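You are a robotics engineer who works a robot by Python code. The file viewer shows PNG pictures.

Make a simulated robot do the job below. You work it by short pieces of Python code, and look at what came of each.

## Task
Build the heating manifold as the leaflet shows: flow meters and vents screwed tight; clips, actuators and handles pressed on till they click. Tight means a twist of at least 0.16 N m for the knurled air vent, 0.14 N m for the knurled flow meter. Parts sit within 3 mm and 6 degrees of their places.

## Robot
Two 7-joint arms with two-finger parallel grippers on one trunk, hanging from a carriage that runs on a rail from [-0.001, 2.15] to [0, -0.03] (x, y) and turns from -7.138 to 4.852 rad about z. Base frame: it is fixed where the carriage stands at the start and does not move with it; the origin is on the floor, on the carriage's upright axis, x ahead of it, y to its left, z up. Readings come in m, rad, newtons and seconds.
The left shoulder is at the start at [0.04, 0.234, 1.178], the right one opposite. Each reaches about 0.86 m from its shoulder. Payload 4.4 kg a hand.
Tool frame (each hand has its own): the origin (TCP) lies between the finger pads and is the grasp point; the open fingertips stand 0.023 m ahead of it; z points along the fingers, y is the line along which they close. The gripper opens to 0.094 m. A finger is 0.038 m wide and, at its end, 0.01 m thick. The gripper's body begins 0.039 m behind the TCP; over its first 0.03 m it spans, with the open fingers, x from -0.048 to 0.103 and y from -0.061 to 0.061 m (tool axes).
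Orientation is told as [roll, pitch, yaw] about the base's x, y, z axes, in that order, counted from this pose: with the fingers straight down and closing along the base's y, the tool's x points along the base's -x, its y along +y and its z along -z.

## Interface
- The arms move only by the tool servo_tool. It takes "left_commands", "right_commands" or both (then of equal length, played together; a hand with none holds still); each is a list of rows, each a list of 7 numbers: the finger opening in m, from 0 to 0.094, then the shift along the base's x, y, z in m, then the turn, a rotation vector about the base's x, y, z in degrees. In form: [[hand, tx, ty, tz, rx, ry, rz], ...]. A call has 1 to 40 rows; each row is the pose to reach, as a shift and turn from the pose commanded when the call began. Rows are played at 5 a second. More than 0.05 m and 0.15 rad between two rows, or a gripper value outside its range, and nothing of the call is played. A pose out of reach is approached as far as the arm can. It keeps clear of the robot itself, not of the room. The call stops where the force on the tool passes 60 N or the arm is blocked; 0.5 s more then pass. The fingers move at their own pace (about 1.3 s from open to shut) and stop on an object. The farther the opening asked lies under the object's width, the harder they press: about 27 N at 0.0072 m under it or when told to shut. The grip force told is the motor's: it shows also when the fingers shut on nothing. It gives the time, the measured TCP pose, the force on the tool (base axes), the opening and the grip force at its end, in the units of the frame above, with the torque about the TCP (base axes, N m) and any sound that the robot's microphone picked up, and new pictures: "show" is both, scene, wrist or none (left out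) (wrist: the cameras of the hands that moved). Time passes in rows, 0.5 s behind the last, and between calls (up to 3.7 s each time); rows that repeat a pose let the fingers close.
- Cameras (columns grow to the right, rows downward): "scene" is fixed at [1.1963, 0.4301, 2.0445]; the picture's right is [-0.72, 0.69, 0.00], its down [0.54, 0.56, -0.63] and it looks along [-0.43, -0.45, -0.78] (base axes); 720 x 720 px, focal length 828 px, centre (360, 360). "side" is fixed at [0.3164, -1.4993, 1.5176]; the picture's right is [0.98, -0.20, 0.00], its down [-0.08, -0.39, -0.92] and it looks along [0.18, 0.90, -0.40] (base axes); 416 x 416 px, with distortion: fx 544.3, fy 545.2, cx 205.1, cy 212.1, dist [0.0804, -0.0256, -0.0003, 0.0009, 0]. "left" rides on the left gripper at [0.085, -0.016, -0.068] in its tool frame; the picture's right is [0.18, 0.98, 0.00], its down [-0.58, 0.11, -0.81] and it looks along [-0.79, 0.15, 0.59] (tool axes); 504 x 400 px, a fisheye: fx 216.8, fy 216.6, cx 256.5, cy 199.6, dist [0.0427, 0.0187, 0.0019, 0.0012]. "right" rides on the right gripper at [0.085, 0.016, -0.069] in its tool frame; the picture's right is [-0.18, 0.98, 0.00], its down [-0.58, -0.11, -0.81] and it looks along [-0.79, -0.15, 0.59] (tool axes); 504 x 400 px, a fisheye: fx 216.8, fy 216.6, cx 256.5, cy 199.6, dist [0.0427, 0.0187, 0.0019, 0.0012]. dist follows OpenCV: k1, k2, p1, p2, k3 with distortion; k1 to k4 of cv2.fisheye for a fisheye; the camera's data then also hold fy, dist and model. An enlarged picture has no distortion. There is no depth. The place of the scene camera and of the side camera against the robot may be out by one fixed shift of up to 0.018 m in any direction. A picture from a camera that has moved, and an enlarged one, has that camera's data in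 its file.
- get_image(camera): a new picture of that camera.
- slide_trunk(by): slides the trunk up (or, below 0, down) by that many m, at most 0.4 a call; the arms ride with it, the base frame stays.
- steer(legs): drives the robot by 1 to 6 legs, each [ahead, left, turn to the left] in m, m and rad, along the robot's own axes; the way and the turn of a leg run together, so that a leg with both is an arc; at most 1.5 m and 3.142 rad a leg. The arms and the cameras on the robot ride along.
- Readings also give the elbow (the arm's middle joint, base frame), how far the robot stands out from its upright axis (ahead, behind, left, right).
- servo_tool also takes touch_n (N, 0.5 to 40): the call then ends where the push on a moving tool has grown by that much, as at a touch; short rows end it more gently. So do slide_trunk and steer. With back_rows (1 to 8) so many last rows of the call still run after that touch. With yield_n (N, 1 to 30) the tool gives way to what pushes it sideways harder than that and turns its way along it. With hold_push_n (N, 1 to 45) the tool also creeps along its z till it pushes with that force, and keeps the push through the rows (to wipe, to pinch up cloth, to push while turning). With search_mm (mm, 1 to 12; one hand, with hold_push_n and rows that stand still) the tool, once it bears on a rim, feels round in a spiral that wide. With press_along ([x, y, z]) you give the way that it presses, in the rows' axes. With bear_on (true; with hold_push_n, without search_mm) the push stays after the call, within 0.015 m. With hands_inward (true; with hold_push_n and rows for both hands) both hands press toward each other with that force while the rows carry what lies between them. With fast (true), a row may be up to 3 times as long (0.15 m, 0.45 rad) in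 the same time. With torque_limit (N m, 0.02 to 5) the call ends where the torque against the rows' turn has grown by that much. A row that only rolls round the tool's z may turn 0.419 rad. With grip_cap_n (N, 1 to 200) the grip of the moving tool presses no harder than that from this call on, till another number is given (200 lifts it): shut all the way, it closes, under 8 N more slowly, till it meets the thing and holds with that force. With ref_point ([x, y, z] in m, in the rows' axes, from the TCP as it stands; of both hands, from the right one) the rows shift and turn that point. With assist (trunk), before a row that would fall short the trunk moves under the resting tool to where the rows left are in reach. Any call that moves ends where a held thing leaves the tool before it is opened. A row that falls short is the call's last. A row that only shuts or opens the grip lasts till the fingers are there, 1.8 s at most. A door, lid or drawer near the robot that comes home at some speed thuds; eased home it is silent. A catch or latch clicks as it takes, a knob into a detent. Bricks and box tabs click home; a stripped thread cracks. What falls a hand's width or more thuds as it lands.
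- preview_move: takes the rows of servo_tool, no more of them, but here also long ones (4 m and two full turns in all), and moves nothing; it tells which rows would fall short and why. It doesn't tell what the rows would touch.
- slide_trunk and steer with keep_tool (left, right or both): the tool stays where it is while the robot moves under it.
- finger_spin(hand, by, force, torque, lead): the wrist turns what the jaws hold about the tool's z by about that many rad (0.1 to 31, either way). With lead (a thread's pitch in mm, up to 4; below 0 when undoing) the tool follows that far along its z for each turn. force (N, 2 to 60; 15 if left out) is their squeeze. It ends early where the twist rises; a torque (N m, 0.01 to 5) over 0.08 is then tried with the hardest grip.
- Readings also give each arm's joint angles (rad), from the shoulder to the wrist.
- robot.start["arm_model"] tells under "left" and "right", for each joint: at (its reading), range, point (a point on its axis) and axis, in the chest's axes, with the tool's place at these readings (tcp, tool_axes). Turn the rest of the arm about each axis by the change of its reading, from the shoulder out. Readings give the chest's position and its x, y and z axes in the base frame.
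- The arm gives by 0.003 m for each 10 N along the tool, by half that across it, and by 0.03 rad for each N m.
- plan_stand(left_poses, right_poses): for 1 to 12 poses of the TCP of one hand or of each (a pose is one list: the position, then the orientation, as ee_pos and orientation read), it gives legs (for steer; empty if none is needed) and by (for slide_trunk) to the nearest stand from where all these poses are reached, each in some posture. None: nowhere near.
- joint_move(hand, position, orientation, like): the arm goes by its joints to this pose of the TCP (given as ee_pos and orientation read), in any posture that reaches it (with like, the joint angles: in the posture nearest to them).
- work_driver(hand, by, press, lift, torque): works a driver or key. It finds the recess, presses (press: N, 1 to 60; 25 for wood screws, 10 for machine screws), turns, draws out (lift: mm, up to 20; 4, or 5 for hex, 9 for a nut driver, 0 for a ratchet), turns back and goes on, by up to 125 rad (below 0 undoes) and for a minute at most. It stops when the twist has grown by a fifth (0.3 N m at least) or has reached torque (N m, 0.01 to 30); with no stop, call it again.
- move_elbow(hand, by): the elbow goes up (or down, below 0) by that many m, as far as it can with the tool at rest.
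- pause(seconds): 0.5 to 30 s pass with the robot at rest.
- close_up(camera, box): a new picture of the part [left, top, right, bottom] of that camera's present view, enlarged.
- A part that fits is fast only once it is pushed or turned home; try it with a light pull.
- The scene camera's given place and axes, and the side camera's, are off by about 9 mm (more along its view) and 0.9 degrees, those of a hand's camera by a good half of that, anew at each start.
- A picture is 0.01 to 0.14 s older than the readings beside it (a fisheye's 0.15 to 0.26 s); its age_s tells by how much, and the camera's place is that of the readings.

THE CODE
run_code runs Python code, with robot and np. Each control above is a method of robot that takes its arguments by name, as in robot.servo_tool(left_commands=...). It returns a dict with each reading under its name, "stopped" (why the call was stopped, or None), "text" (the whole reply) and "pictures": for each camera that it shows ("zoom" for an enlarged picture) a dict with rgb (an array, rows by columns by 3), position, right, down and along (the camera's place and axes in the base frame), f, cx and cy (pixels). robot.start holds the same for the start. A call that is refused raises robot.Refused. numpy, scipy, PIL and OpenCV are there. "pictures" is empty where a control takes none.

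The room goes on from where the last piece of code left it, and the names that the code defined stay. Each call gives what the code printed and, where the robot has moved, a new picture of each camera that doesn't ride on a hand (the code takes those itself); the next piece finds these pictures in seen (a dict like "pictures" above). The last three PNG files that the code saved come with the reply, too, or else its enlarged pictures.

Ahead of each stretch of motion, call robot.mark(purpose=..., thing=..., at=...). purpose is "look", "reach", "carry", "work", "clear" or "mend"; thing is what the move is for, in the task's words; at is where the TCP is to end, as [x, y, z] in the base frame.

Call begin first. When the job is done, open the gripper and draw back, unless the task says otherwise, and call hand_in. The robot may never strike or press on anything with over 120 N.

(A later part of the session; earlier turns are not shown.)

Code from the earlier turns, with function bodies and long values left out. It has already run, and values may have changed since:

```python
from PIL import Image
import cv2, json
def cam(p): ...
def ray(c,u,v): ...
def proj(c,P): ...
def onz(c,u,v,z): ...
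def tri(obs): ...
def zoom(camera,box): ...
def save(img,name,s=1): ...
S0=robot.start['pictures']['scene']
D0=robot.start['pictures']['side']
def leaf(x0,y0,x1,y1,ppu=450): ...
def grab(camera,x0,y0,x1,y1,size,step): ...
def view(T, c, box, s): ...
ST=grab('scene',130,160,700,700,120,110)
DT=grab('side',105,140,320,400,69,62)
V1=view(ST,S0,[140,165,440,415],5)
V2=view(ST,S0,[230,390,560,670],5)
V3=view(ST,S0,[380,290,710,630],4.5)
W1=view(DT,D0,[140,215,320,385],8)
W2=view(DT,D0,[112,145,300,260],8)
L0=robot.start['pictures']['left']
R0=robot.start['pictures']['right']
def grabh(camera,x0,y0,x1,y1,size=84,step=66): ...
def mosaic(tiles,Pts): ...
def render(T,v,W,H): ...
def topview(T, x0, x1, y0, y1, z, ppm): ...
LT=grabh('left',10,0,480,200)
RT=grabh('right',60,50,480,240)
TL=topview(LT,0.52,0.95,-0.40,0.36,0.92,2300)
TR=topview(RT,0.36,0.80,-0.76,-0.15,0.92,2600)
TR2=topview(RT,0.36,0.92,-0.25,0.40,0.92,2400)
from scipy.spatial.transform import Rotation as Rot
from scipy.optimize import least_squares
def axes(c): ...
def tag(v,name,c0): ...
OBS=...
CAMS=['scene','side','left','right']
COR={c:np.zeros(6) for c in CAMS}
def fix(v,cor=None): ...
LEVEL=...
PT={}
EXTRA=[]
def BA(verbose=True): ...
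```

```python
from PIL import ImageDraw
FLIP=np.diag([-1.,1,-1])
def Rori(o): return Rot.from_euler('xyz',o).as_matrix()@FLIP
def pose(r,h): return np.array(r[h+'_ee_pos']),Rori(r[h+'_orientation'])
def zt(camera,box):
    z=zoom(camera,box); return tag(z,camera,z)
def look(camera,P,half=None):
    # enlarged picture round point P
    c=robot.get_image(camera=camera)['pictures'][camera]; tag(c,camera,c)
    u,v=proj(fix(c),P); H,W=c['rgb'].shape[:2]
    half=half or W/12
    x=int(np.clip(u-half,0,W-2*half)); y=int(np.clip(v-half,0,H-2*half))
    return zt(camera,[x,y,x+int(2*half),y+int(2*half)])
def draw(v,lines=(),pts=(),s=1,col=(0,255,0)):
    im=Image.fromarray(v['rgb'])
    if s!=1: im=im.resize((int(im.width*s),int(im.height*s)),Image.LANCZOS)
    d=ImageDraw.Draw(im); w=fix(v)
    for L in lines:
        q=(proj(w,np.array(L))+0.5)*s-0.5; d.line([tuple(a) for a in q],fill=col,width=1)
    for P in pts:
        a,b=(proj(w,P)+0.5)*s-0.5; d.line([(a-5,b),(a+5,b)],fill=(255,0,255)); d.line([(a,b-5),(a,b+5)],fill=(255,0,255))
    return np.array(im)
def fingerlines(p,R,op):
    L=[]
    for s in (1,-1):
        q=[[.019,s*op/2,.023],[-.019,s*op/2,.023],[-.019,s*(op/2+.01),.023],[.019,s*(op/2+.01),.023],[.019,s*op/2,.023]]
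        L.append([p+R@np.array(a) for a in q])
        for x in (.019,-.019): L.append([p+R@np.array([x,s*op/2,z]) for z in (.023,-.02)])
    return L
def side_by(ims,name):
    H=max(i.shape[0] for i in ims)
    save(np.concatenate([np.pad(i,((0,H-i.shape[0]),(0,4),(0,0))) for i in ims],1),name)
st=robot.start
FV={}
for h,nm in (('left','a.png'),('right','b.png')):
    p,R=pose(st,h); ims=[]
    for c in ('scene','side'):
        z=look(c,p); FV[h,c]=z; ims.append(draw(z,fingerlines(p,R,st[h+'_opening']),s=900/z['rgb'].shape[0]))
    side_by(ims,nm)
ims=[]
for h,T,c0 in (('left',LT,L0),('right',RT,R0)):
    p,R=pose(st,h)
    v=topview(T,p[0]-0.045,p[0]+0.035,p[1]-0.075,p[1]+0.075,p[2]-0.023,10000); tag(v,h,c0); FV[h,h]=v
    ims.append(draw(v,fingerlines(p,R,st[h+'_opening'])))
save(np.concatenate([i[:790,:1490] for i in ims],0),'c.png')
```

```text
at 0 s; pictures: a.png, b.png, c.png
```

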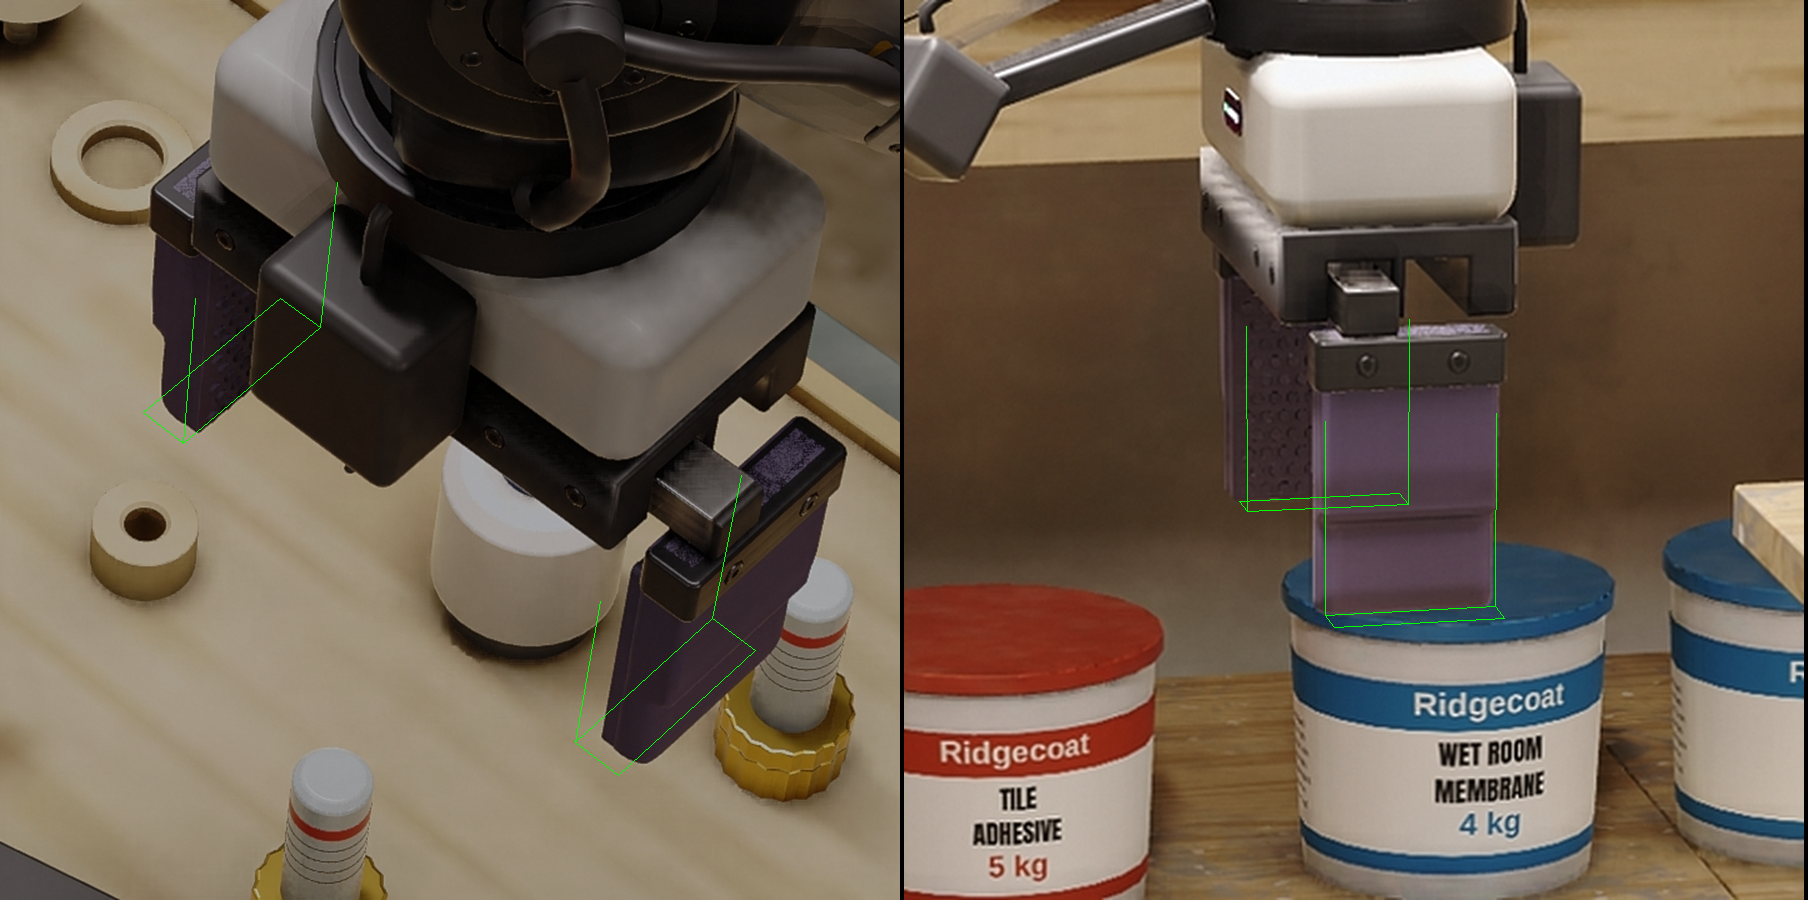

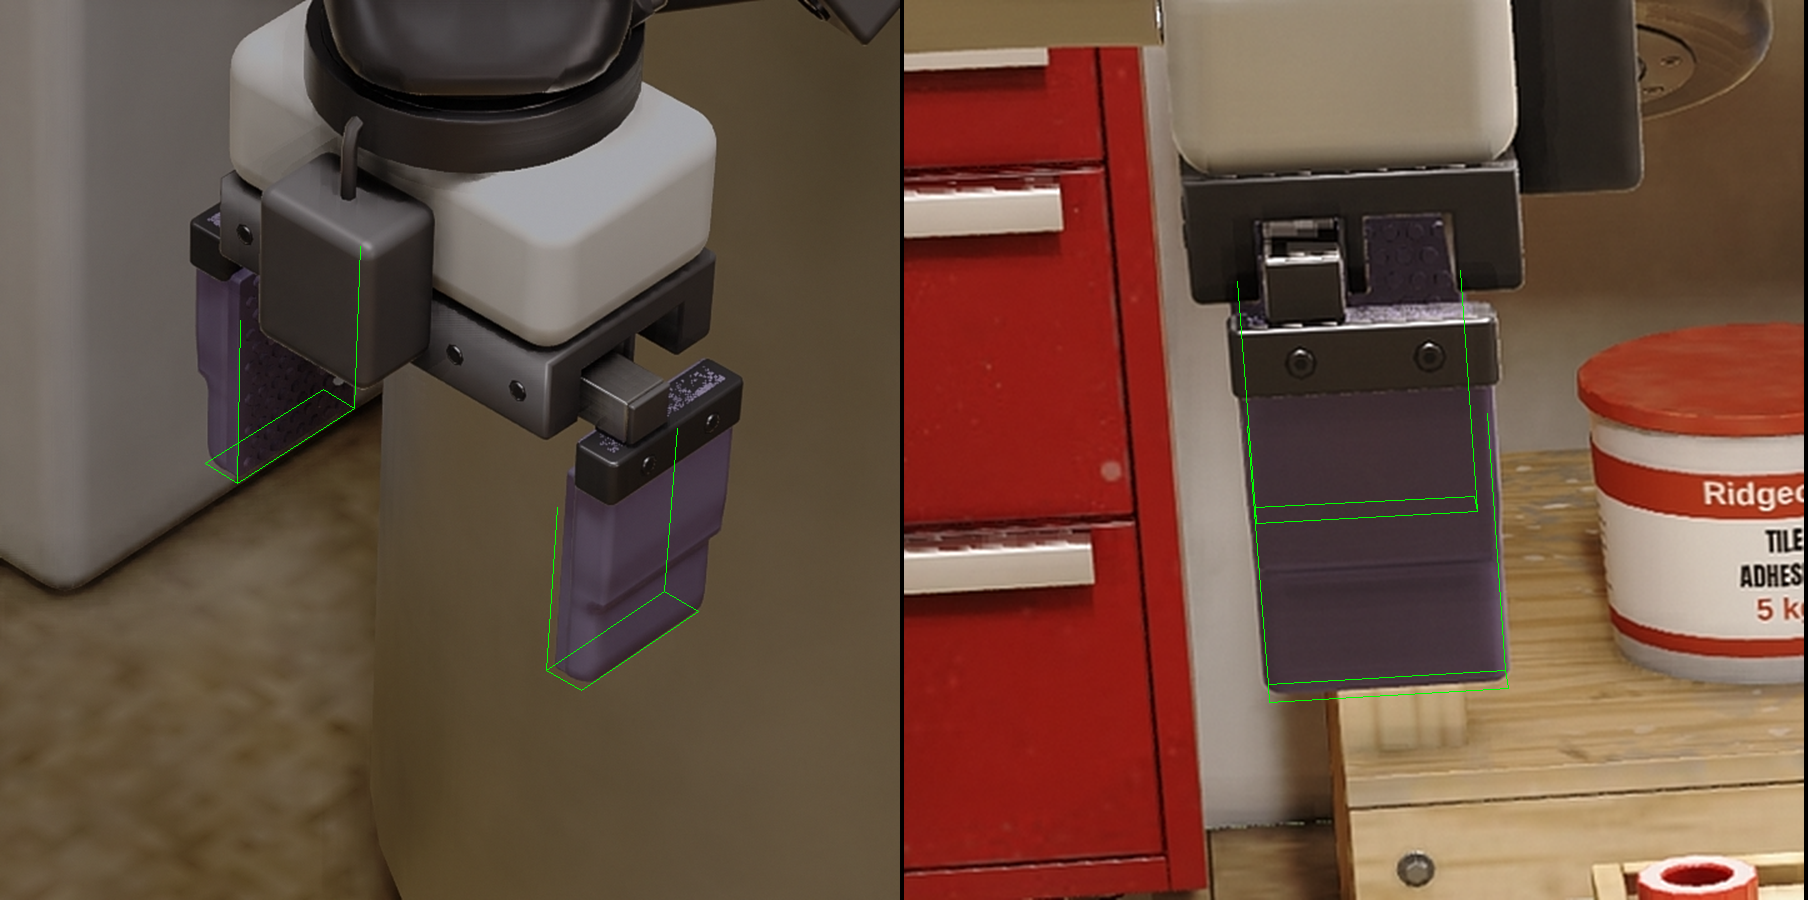

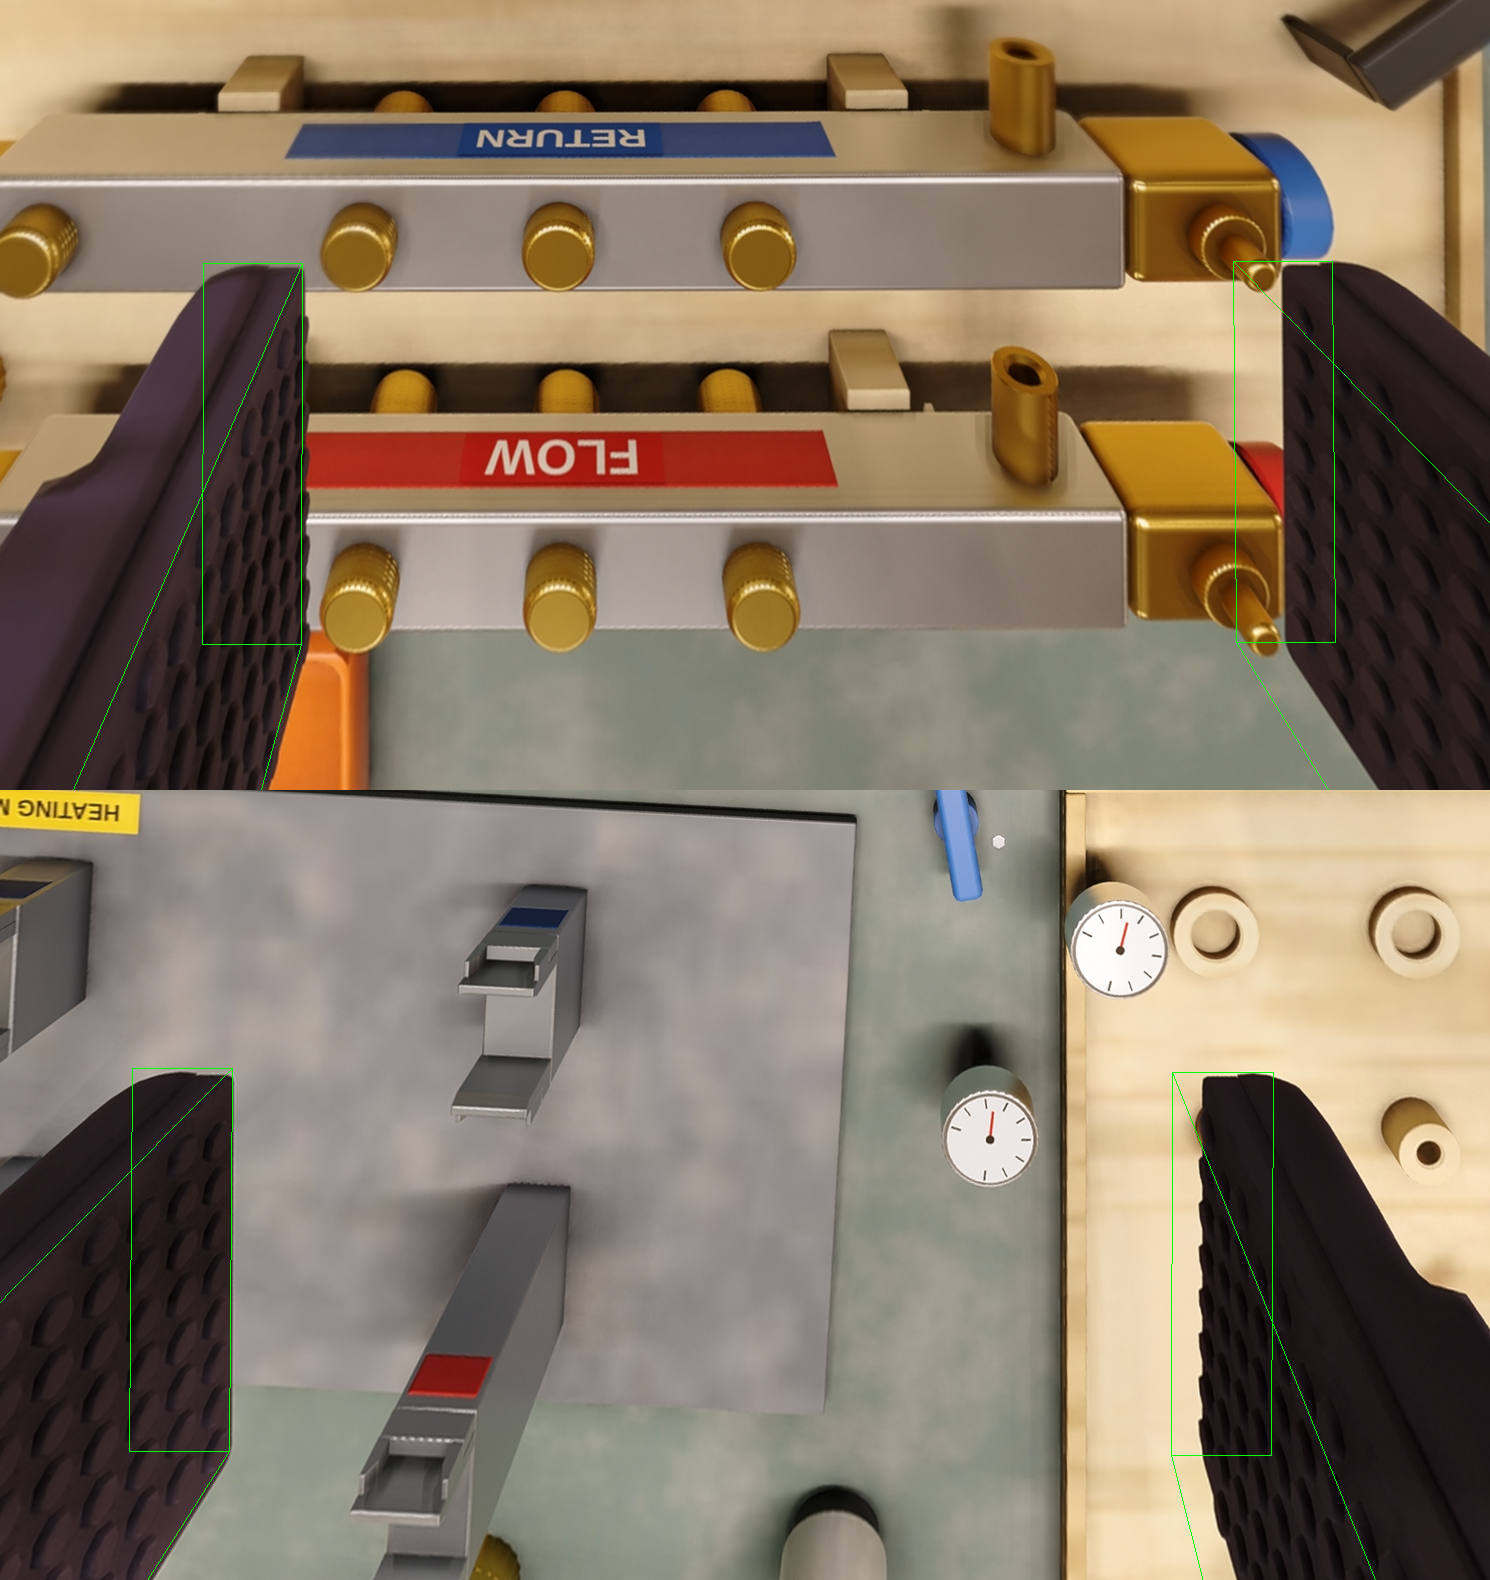

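```python
SZ={}
ims=[]
for h,pts in (('left',[(147,261),(210,268),(352,273),(397,272)]),('right',[(127,271),(169,274),(309,268),(370,261)])):
    row=[]
    for i,(u,v) in enumerate(pts):
        z=zt(h,[u-42,v-42,u+42,v+42]); SZ[h,i]=z
        im=z['rgb'][102:402,102:402].astype(float); im=np.clip((im/255)**0.5*255*1.3,0,255).astype(np.uint8); row.append(im)
    ims.append(np.concatenate(row,1))
save(np.concatenate(ims,0),'a.png')
```

```text
at 0 s; pictures: a.png
```

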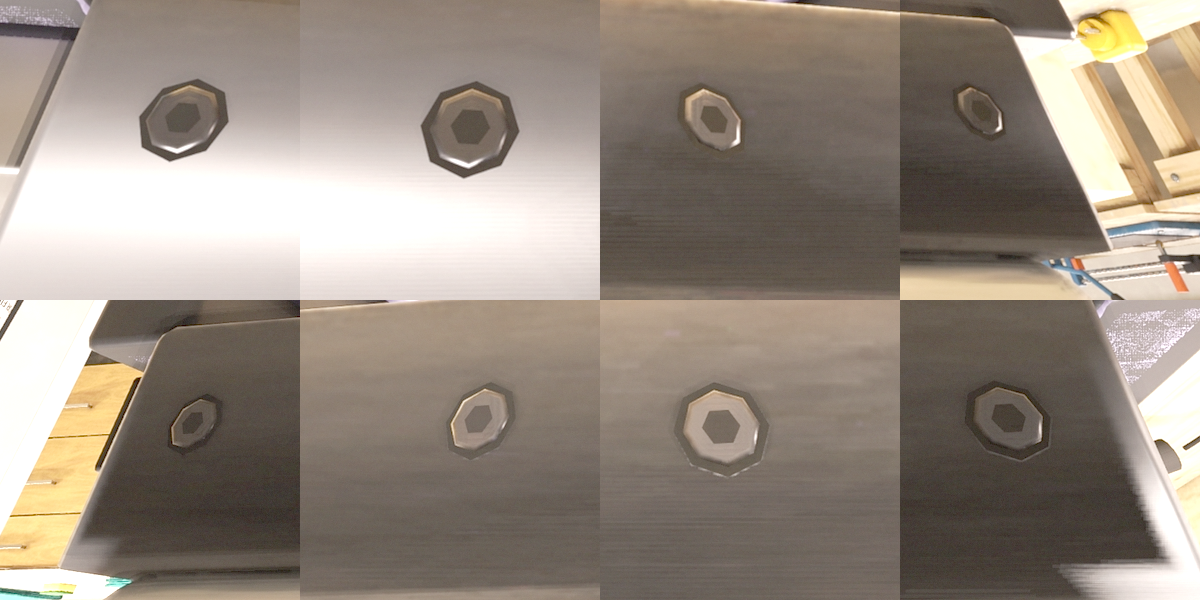

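```python
GP=dict(fa=(.01,.01),fb=(.014,.01),fc=(-.032,.01),d=(.026,.01),e1=(.025,.02),e2=(.042,.02),bz=(-.05,.01),xt=(.0187,.0005),dl=(.0005,.0007),zt=(.023,.0005))
GN=list(GP); GV=np.array([GP[k][0] for k in GN])
def gpt(kind,sx,sy,op,g):
    g=dict(zip(GN,g))
    if kind=='f': return np.array([sx*g['fa'],sy*(op/2+g['fb']),g['fc']])
    if kind in('e1','e2'): return np.array([sx*g['d'],sy*g[kind],g['bz']])
    if kind=='t': return np.array([sx*g['xt'],sy*(op/2+g['dl']),g['zt']])
GO=[]
def gadd(v,u,w,r,h,kind,sx,sy,s=1,off=(0,0),sig=0.0004):
    p,R=pose(r,h); GO.append((v,(u-off[0]+.5)/s-.5,(w-off[1]+.5)/s-.5,p,R,r[h+'_opening'],kind,sx,sy,sig))
s1=1.25;s2=900/416
for a in [(733,571,'f',-1,1),(810,502,'f',1,1),(225,239,'e2',-1,-1),(492,436,'e1',-1,1),(573,495,'e2',-1,1)]: gadd(FV['left','scene'],a[0],a[1],st,'left',*a[2:],s=s1)
for a in [(1367,365,'f',1,-1),(1458,360,'f',-1,-1),(1272,271,'e2',1,-1),(1257,257,'e1',1,-1)]: gadd(FV['left','side'],a[0],a[1],st,'left',*a[2:],s=s2,off=(904,0))
for a in [(647,465,'f',-1,1),(712,420,'f',1,1),(245,235,'e2',-1,-1),(455,354,'e1',-1,1),(517,391,'e2',-1,1)]: gadd(FV['right','scene'],a[0],a[1],st,'right',*a[2:],s=s1)
for a in [(1300,362,'f',1,-1),(1430,355,'f',-1,-1)]: gadd(FV['right','side'],a[0],a[1],st,'right',*a[2:],s=s2,off=(904,0))
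for h,pp in (('left',[(182,118),(171,127),(113,120),(80,112)]),('right',[(193,121),(179,119),(121,126),(108,118)])):
    for i,(k,sy) in enumerate([('e2',-1),('e1',-1),('e1',1),('e2',1)]): gadd(SZ[h,i],pp[i][0]+102,pp[i][1]+102,st,h,k,1,sy,sig=0.00015)
gadd(FV['left','left'],302,265,st,'left','t',1,-1,sig=0.0002);gadd(FV['left','left'],1283,266,st,'left','t',1,1,sig=0.0002)
gadd(FV['right','right'],232,286,st,'right','t',1,-1,sig=0.0002);gadd(FV['right','right'],1203,287,st,'right','t',1,1,sig=0.0002)
def BA(verbose=True,only=None):
    global GV
    names=list(OBS); idx={n:i for i,n in enumerate(names)}; NG=len(GN); o0=24+NG
    x0=np.concatenate([COR[c] for c in CAMS]+[GV]+[PT[n] if n in PT else tri([(fix(v),a,b) for v,a,b in OBS[n]])[0] for n in names])
    O=[(idx[n],CAMS.index(o[0]['cam']),o[0]['position'],o[0]['R0'],o[0]['R0'].T@ray(o[0],o[1],o[2]),0.0005) for n in names for o in OBS[n]]
    O+=[(len(names)+i,CAMS.index(o[0]['cam']),o[0]['position'],o[0]['R0'],o[0]['R0'].T@ray(o[0],o[1],o[2]),o[9]) for i,o in enumerate(GO)]
    pi=np.array([o[0] for o in O]);ci=np.array([o[1] for o in O]);pos=np.array([o[2] for o in O]);RR=np.array([o[3] for o in O]);dd=np.array([o[4] for o in O]);sg=np.array([o[5] for o in O])
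    sig=np.array([[.012]*3+[.012]*3]*2+[[.004]*3+[.007]*3]*2)
    g0=np.array([GP[k] for k in GN])
    def res(x,raw=False):
        C=x[:24].reshape(4,6);g=x[24:o0];P=x[o0:].reshape(-1,3)
        P=np.vstack([P]+[o[3]+o[4]@gpt(o[6],o[7],o[8],o[5],g) for o in GO])
        Q=Rot.from_rotvec(C[:,3:]).as_matrix()
        p=pos+np.einsum('nij,nj->ni',RR,C[ci,:3]); d=np.einsum('nij,njk,nk->ni',RR,Q[ci],dd); d/=np.linalg.norm(d,axis=1)[:,None]
        e=P[pi]-p; e=e-d*np.sum(e*d,1)[:,None]
        if raw: return e
        r=[(e/sg[:,None]).ravel(),(C/sig).ravel(),(g-g0[:,0])/g0[:,1]]
        for gr in LEVEL:
            z=np.array([P[idx[n],2] for n in gr if n in idx]); r.append((z-z.mean())/0.0003)
        for f in EXTRA: r.append(np.atleast_1d(f(C,{n:P[idx[n]] for n in names})))
        return np.concatenate(r)
    s=least_squares(res,x0,loss='soft_l1',f_scale=2,x_scale=0.001)
    for i,c in enumerate(CAMS): COR[c]=s.x[6*i:6*i+6]
    GV=s.x[24:o0]
    for n in names: PT[n]=s.x[o0+3*idx[n]:o0+3+3*idx[n]]
    e=np.linalg.norm(res(s.x,True),axis=1)*1000
    cov=np.linalg.inv(s.jac.T@s.jac); sd=np.sqrt(np.diag(cov))*1000
    for c in CAMS: print(c,np.round(COR[c][:3]*1000,1),np.round(np.degrees(COR[c][3:]),2))
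    print(dict(zip(GN,np.round(GV*1000,1).tolist())))
    if verbose:
        for n in (only or names): print(n,np.round(PT[n],4),np.round(e[pi==idx[n]],1),'sd',np.round(sd[o0+3*idx[n]:o0+3+3*idx[n]],1))
        print(np.round(e[pi>=len(names)],1))
    print('rms',np.sqrt(np.mean(e**2)))
BA()
```

```text
scene [-16.6   4.4  12.1] [-0.21 -0.66  1.3 ]
side [10.8  3.6 -7.1] [-0.36  0.12 -0.01]
left [-3.5 -0.5  1.6] [ 0.42 -0.29  0.24]
right [ 2.8 -1.4 -0.7] [ 0.33 -0.05  0.08]
{'fa': 10.2, 'fb': 15.5, 'fc': -32.8, 'd': 26.5, 'e1': 21.6, 'e2': 39.4, 'bz': -48.3, 'xt': 18.8, 'dl': 1.0, 'zt': 22.9}
gA [ 0.541  -0.2776  0.9168] [0.2 0.3 0.1] sd [0.5 0.4 0.9]
gB [ 0.4651 -0.2309  0.9259] [0.1 0.2 0.2] sd [0.5 0.4 0.9]
aA [ 0.7337 -0.3381  0.9294] [0.1 0.  0.1 0.1] sd [0.5 0.5 0.9]
aB [ 0.5078 -0.0373  0.9389] [0.3 0.3] sd [0.6 0.8 0.9]
aC [0.6094 0.1993 0.9389] [0.1 0.3 0.4 0.2] sd [0.5 0.6 0.9]
h1 [ 0.5597 -0.1801  0.9008] [0.3 0.2 0.3] sd [0.5 0.5 0.8]
h2 [ 0.5598 -0.1049  0.9008] [0.1 0.1 0.1 0. ] sd [0.5 0.4 0.8]
r1 [0.5799 0.0798 0.8992] [0.3 0.2 0.3 0.3] sd [0.5 0.5 0.9]
r2 [0.5902 0.2815 0.8993] [0.5 0.4 0.6] sd [0.6 0.7 0.9]
r3 [0.441  0.2881 0.8994] [0.1 0.3] sd [0.6 0.8 0.9]
b0 [ 0.7351 -0.1402  0.9566] [0.5 0.6 0.3] sd [0.5 0.5 0.8]
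b1 [ 0.735  -0.0501  0.9559] [0.3 0.8 0.8] sd [0.5 0.5 0.8]
b2 [0.7349 0.0048 0.9559] [0.3 0.9 0.7 0.1] sd [0.5 0.4 0.8]
b3 [0.735  0.0601 0.9559] [0.2 1.  0.9 0.1] sd [0.5 0.4 0.8]
f0 [ 0.8299 -0.1411  0.9565] [0.2 0.4] sd [0.6 0.6 0.8]
f1 [ 0.8305 -0.0503  0.9566] [0.8 0.2 0.6] sd [0.6 0.5 0.8]
f2 [0.8304 0.0045 0.9566] [0.6 0.1 0.7] sd [0.6 0.5 0.8]
f3 [0.8305 0.0596 0.9567] [0.5 0.2 0.5] sd [0.6 0.5 0.8]
bs [0.7357 0.1905 0.9633] [0.2 0.4 0.3 0.2] sd [0.5 0.5 0.8]
fs [0.8311 0.1908 0.9633] [0.1 0.3 0.3] sd [0.6 0.6 0.8]
P1 [ 0.4378 -0.3285  0.8857] [0.9 0.3 0.4] sd [0.5 0.5 0.9]
P2 [ 0.6775 -0.342   0.8858] [0.5 0.3 0.2] sd [0.6 0.5 0.9]
P3 [ 0.6543 -0.7618  0.8856] [0.6 0.7] sd [0.7 0.9 0.9]
P4 [ 0.414  -0.749   0.8859] [0.4 0.3] sd [0.6 0.9 0.9]
Y1 [ 0.4249 -0.6197  0.8863] [0.4 0.6 0.2] sd [0.5 0.6 0.9]
Y2 [ 0.4411 -0.6201  0.8863] [0.5 0.2 0.5] sd [0.5 0.6 0.9]
Y3 [ 0.4186 -0.7298  0.8863] [0.2 0.5 0.2] sd [0.6 0.7 0.9]
Y4 [ 0.4348 -0.7306  0.8862] [0.4 0.3 0.2] sd [0.6 0.7 0.9]
vA [ 0.7501 -0.4841  0.9328] [0.3 0.3] sd [0.7 0.6 1. ]
vB [ 0.825  -0.2048  0.9415] [0.2 0.3 0.2] sd [0.6 0.4 1. ]
[0.2 0.4 0.1 0.2 0.1 0.1 0.5 0.5 0.3 0.3 0.4 0.1 0.1 0.2 0.2 0.2 0.  0.1 0.1 0.1 0.1 0.  0.1 0.  0.3 0.2 0.  0.1]
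rms 0.37422536375681137
at 0 s; pictures: none, as the robot has not moved
```

```python
def Rz(a): return Rot.from_euler('z',a).as_matrix()
PC=np.mean([PT[k] for k in('P1','P2','P3','P4')],0); print(PC)
bo=[ # view,u,v,bracket(row,col),su,sv,top
(V1,625,768,1,1,1,1,0),(V1,743,693,1,1,-1,1,0),(V1,603,616,1,1,1,1,1),(V1,722,541,1,1,-1,1,1),
(W1,664,491,1,1,-1,-1,0),(W1,857,476,1,1,1,-1,0),(W1,667,234,1,1,-1,-1,1),(W1,864,223,1,1,1,-1,1),
(W1,812,912,1,-1,-1,-1,0),(W1,1034,895,1,-1,1,-1,0),(W1,820,623,1,-1,-1,-1,1),(W1,1053,607,1,-1,1,-1,1),
(V1,317,486,1,-1,1,1,0),(V1,431,419,1,-1,-1,1,0),(V1,285,331,1,-1,1,1,1),(V1,400,266,1,-1,-1,1,1),
(V1,877,607,0,1,1,1,0),(V1,988,538,0,1,-1,1,0),(V1,873,551,0,1,1,1,1),(V1,985,482,0,1,-1,1,1),
(W1,238,522,0,1,-1,-1,0),(W1,436,510,0,1,1,-1,0),(W1,237,423,0,1,-1,-1,1),(W1,436,412,0,1,1,-1,1),
(V1,563,342,0,-1,1,1,0),(V1,672,278,0,-1,-1,1,0),(V1,555,288,0,-1,1,1,1),(V1,665,223,0,-1,-1,1,1),
(W1,317,954,0,-1,-1,-1,0),(W1,546,938,0,-1,1,-1,0),(W1,313,845,0,-1,-1,-1,1),(W1,546,827,0,-1,1,-1,1),
(TR,857,234,0,1,-1,1,0),(TR,379,208,0,-1,-1,1,0),(TR,840,520,1,1,-1,1,0),(TR,748,737,1,1,-1,1,1),(TR,678,733,1,1,-1,-1,1)]
def rr(x):
    yaw,u0,u1,v0,dv,a,b,h0,h1,z0=x; out=[]
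    for v,pu,pv,row,col,su,sv,top in bo:
        P=PC+Rz(yaw)@np.array([(u0,u1)[row]+su*a,v0+col*dv+sv*b,z0+top*(h0,h1)[row]])
        w=fix(v); d=ray(w,pu,pv); e=P-w['position']; out.append(e-d*(e@d))
    return np.ravel(out)
s=least_squares(rr,[-.056,-.05,.05,0,.1,.03,.014,.03,.08,0],loss='soft_l1',f_scale=0.0005)
print(np.degrees(s.x[0]),np.round(s.x[1:]*1000,1)); print(np.round(np.linalg.norm(s.fun.reshape(-1,3),axis=1)*1000,1))
BR=s.x
def PL(u,v,z): return np.array([PC[0],PC[1],0])+Rz(BR[0])@np.array([u,v,z])
def toPL(P): return Rz(BR[0]).T@(np.array(P)-[PC[0],PC[1],0])
def onplane(v,u,w,P0,n):
    c=fix(v); d=ray(c,u,w); return c['position']+d*((np.array(P0)-c['position'])@n)/(d@n)
def ortho(T,P0,ex,ey,w,h,ppm):
    # picture of plane through P0, right=ex, up=ey, with mm grid ticks
    xs=(np.arange(int(w*ppm))-w*ppm/2)/ppm; ys=-(np.arange(int(h*ppm))-h*ppm/2)/ppm
    X,Y=np.meshgrid(xs,ys); Pts=np.array(P0)+X[...,None]*np.array(ex)+Y[...,None]*np.array(ey)
    return mosaic([fix(t) for t in T],Pts)
def grid(im,ppm,step=0.005,gam=1.0):
    im=Image.fromarray((255*(im/255.)**gam).astype(np.uint8)); d=ImageDraw.Draw(im,'RGBA'); W,H=im.size
    for k in range(-60,61):
        x=W/2+k*step*ppm; y=H/2-k*step*ppm
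        al=130 if k==0 else 45
        if 0<=x<W: d.line([(x,0),(x,H)],fill=(0,255,0,al)); d.text((x+2,2),'%g'%round(k*step*1000,1),fill=(255,255,0,255))
        if 0<=y<H: d.line([(0,y),(W,y)],fill=(0,255,0,al)); d.text((2,y+1),'%g'%round(k*step*1000,1),fill=(255,255,0,255))
    return np.array(im)
for t in ST: tag(t,'scene',S0)
for t in DT: tag(t,'side',D0)
for t in LT: tag(t,'left',L0)
for t in RT: tag(t,'right',R0)
EU=Rz(BR[0])[:,0];EV=Rz(BR[0])[:,1];EZ=np.array([0,0,1.])
ztop=PC[2]+BR[9]+BR[7]; ztop1=PC[2]+BR[9]+BR[8]; print(ztop,ztop1)
a=grid(ortho(DT,PL(BR[1],BR[3]-BR[4]-BR[6],ztop),EU,EZ,0.08,0.07,11000),11000)
b=grid(ortho(ST,PL(BR[2],BR[3]+BR[4]+BR[6],ztop1),-EU,EZ,0.08,0.07,11000),11000,gam=.6)
side_by([a,b],'a.png')
a=grid(ortho(RT,PL(BR[2]-BR[5],BR[3]+BR[4],ztop1),-EV,EZ,0.06,0.07,11000),11000)
b=grid(ortho(ST,PL(BR[2]+BR[5],BR[3]+BR[4],ztop1),EV,EZ,0.06,0.07,11000),11000,gam=.6)
side_by([a,b],'b.png')
```

```text
[ 0.54588129 -0.54533473  0.88575711]
-3.2178690739677362 [-60.2  60.2 -10.6 100.3  27.6  12.7  30.8  81.    0.9]
[0.4 0.4 1.2 0.4 0.1 0.6 0.5 0.2 0.4 1.  0.2 0.7 0.1 0.3 1.8 0.4 0.6 0.  0.4 0.5 0.5 0.6 1.  0.3 0.3 0.7 1.2 0.7 0.6 0.9 0.5 0.2 0.3 0.1 0.4 0.4 1.8]
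0.9174615117227191 0.9676879501315805
at 0 s; pictures: a.png, b.png
```

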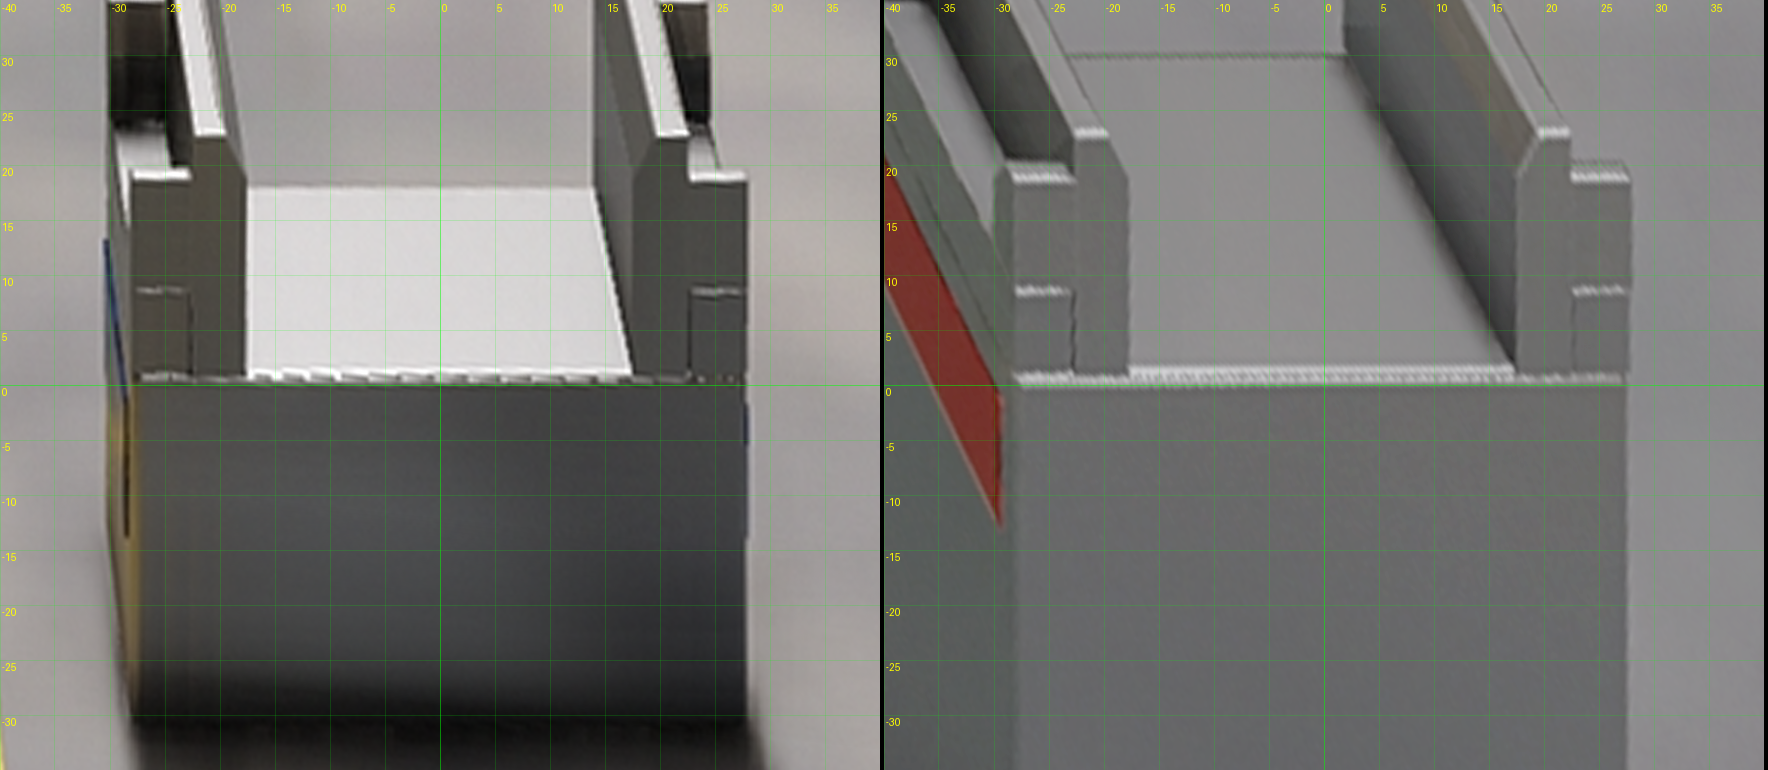

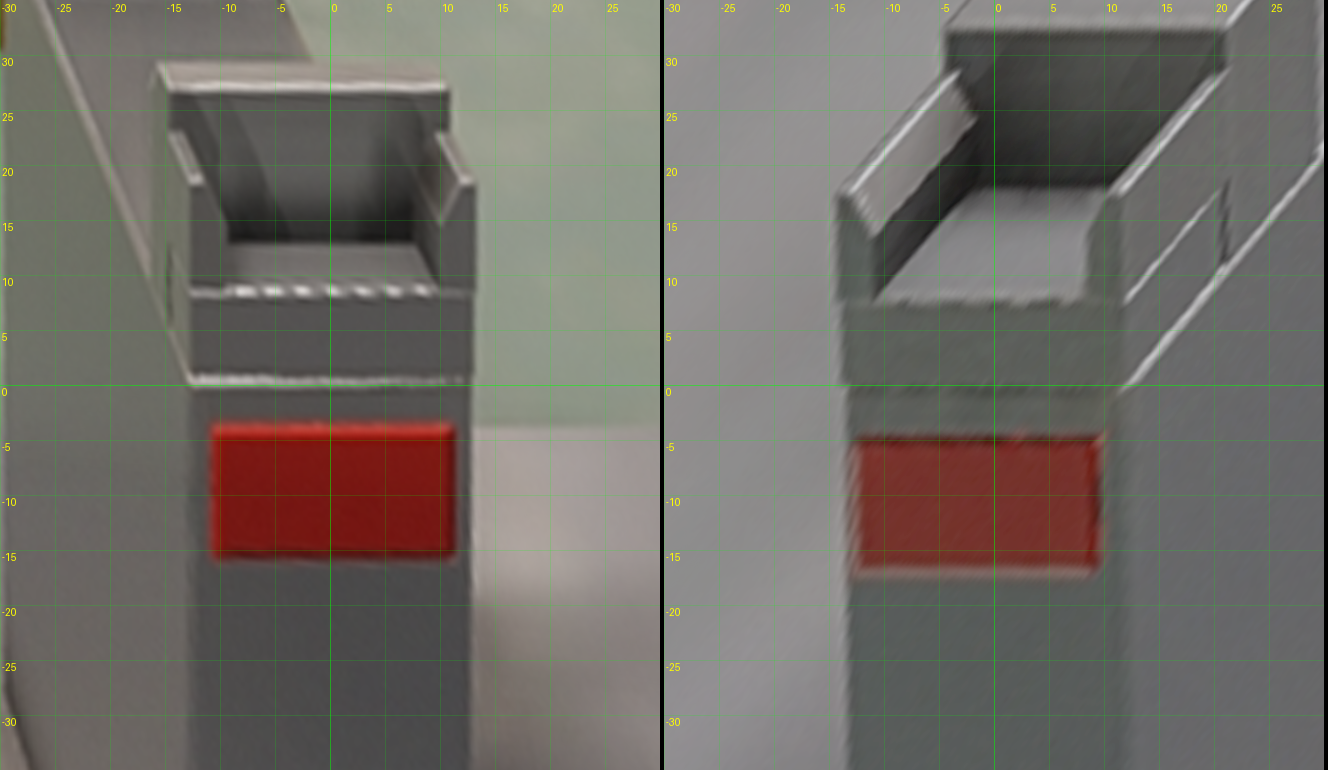

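```python
EX=np.array([1.,0,0]);EY=np.array([0,1.,0])
# bar top plane, front plane
a=grid(ortho(LT,[0.735,0.02,0.946],EY,-EX,0.44,0.07,4000),4000,0.01)
b=grid(ortho(LT,[0.718,0.02,0.93],EY,-EZ,0.44,0.10,4000),4000,0.01)
c=grid(ortho(ST,[0.735,0.02,0.946],EY,-EX,0.44,0.07,4000),4000,0.01,gam=.7)
d=grid(ortho(ST,[0.752,0.02,0.93],EY,EZ,0.44,0.10,4000),4000,0.01,gam=.7)
save(np.concatenate([a,b,c,d],0),'a.png')
a=grid(ortho(DT,[0.735,-0.155,0.93],EX,EZ,0.08,0.10,9000),9000)
b=grid(ortho(DT,[0.735,0.142,0.93],EX,EZ,0.11,0.10,9000),9000)
side_by([a,b],'b.png')
```

```text
at 0 s; pictures: a.png, b.png
```

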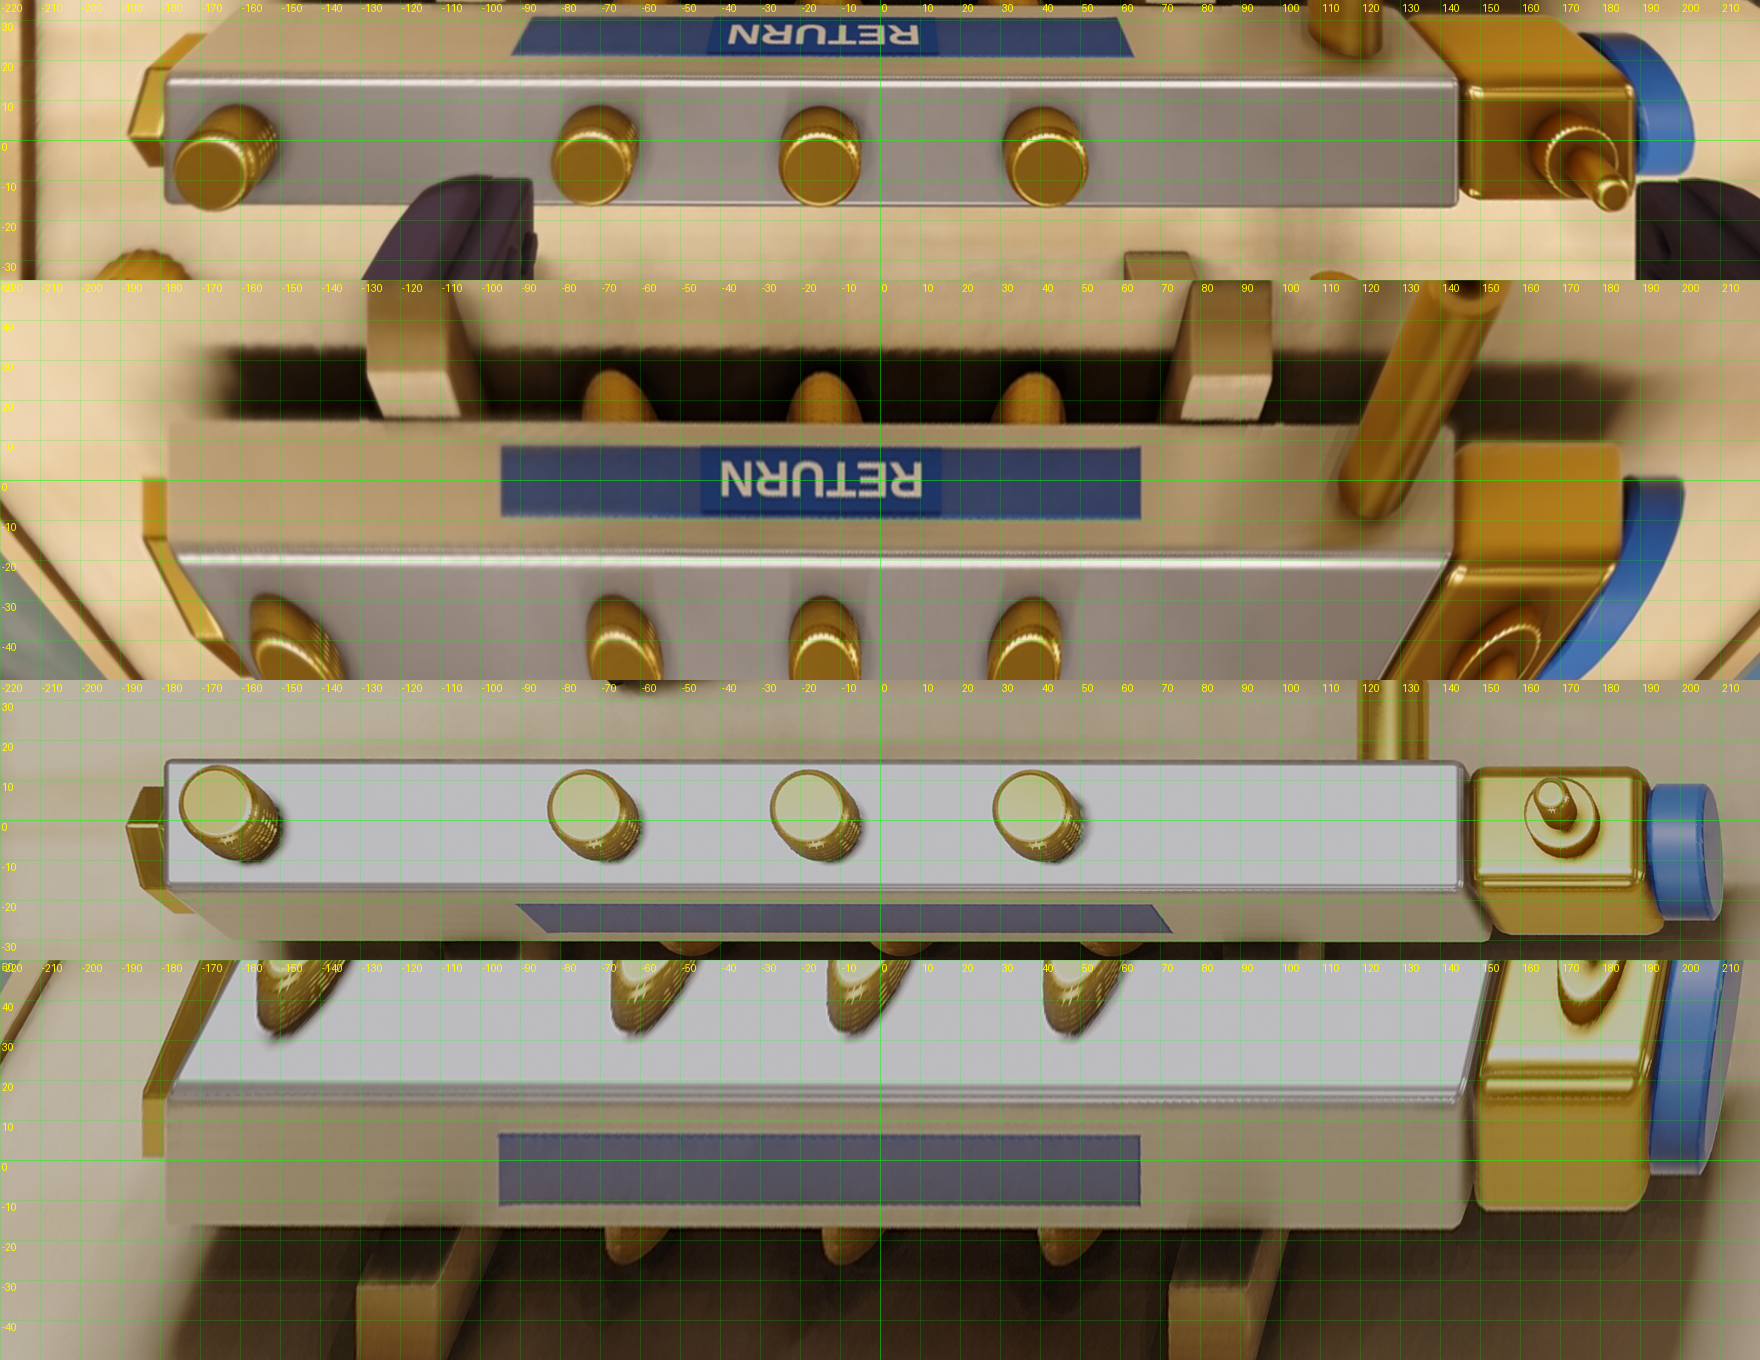

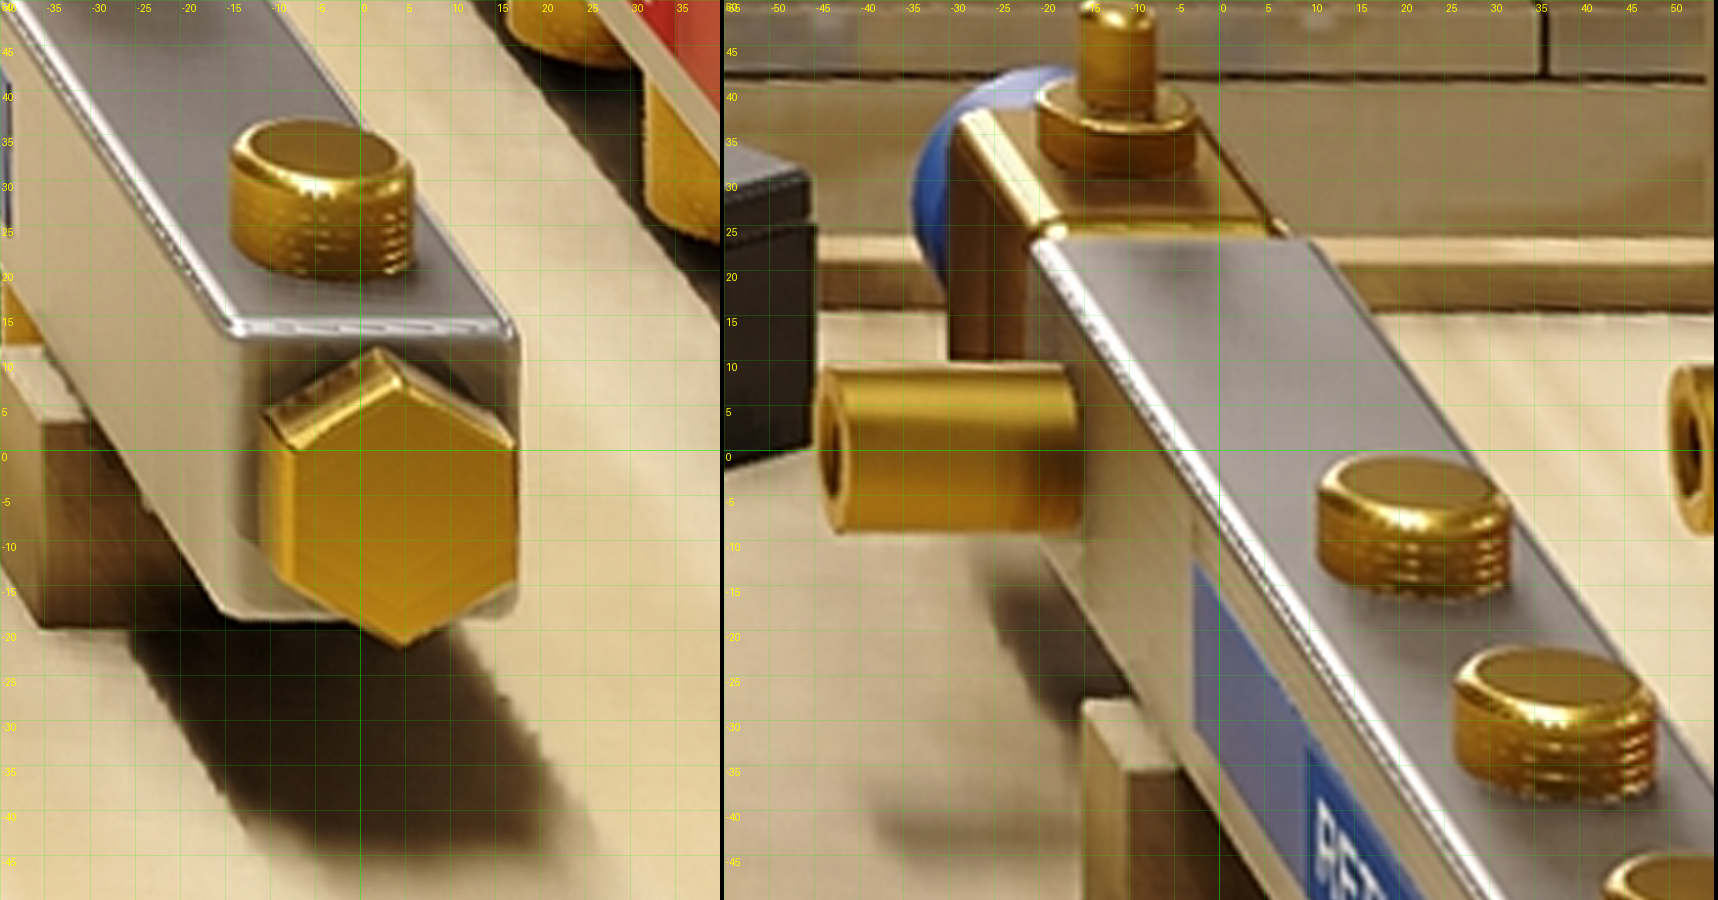

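```python
def T(*obs):
    P,e=tri([(fix(v),a,b) for v,a,b in obs]); return P
def Te(n,*obs):
    P,e=tri([(fix(v),a,b) for v,a,b in obs]); print(n,np.round(P,4),e); return P
# clip 1 top corners
Te('c1a',(V3,114,647),(TL,755,320),(W2,832,404))
Te('c1b',(V3,89,682),(TL,765,358),(W2,878,398))
Te('c1c',(V3,222,746),(TL,885,326),(W2,814,353))
Te('c1d',(V3,246,709),(TL,874,286),(W2,771,359))
Te('c1foot',(V3,218,795),(TR2,481,650))
Te('c1foot2',(TL,884,268),(W2,771,443),(TR2,478,613))
Te('m1',(V3,348,622),(W2,669,283),(TL,896,219),(TR2,640,688))
Te('m2',(V3,607,910),(W2,670,163),(TL,1247,284),(TR2,1000,754))
Te('m3',(V3,637,507),(W2,368,266),(TR2,745,399))
ims=[]
def sideview(TT,P,w=0.06,h=0.09,ppm=7000,gam=1):
    c=fix(TT[0]); d=np.array(P)-c['position']; d[2]=0; d/=np.linalg.norm(d); ex=np.cross(d,EZ)
    return grid(ortho(TT,P,ex,EZ,w,h,ppm),ppm,gam=gam)
m1=T((V3,348,622),(W2,669,283),(TL,896,219),(TR2,640,688))
for P in (m1,PT['r1'],PT['vA'],PT['aA']): ims.append(sideview(DT,[P[0],P[1],0.92]))
side_by(ims,'a.png')
ims=[]
Te('hb',(V1,1321,677),(TR,1219,178),(W2,297,770))
hb=T((V1,1321,677),(TR,1219,178),(W2,297,770))
for P in (PT['gA'],PT['gB'],hb,PT['aB']): ims.append(sideview(DT,[P[0],P[1],0.92]))
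side_by(ims,'b.png')
```

```text
c1a [ 0.657  -0.0745  0.9207] [array([ 1.8, -2.6]), array([ 1.3, -0.2]), array([3. , 1.1])]
c1b [ 0.6741 -0.0707  0.9202] [array([ 1. , -1.5]), array([0.6, 1.2]), array([0.4, 1.1])]
c1c [ 0.661  -0.0194  0.9195] [array([0.5, 0.2]), array([-0.4,  1.3]), array([-1.1,  0.4])]
c1d [ 0.6437 -0.0238  0.9199] [array([ 0.7, -0.9]), array([0.2, 1.6]), array([-0.7,  0.9])]
c1foot [ 0.6616 -0.021   0.886 ] [array([-4. , -0.4]), array([ 2.2, -1.9])]
c1foot2 [ 0.6444 -0.0238  0.8865] [array([-0.4,  0.1]), array([ 1. , -0.9]), array([-0.3, -1.7])]
m1 [ 0.6081 -0.0112  0.9492] [array([-1.2,  0.2]), array([ 1.1, -1.5]), array([-0.1, -0.6]), array([-0.6, -2.5])]
m2 [0.6339 0.1245 0.9493] [array([-0.4,  1. ]), array([-0. , -1.7]), array([-0.5, -1. ]), array([-1.7, -0.8])]
m3 [0.4998 0.0294 0.9493] [array([-1.6,  0.8]), array([-0.5, -1.3]), array([-0.6, -1.5])]
hb [ 0.4355 -0.2872  0.8996] [array([1.7, 1. ]), array([-1.5,  2.1]), array([-1.6,  0.6])]
at 0 s; pictures: a.png, b.png
```

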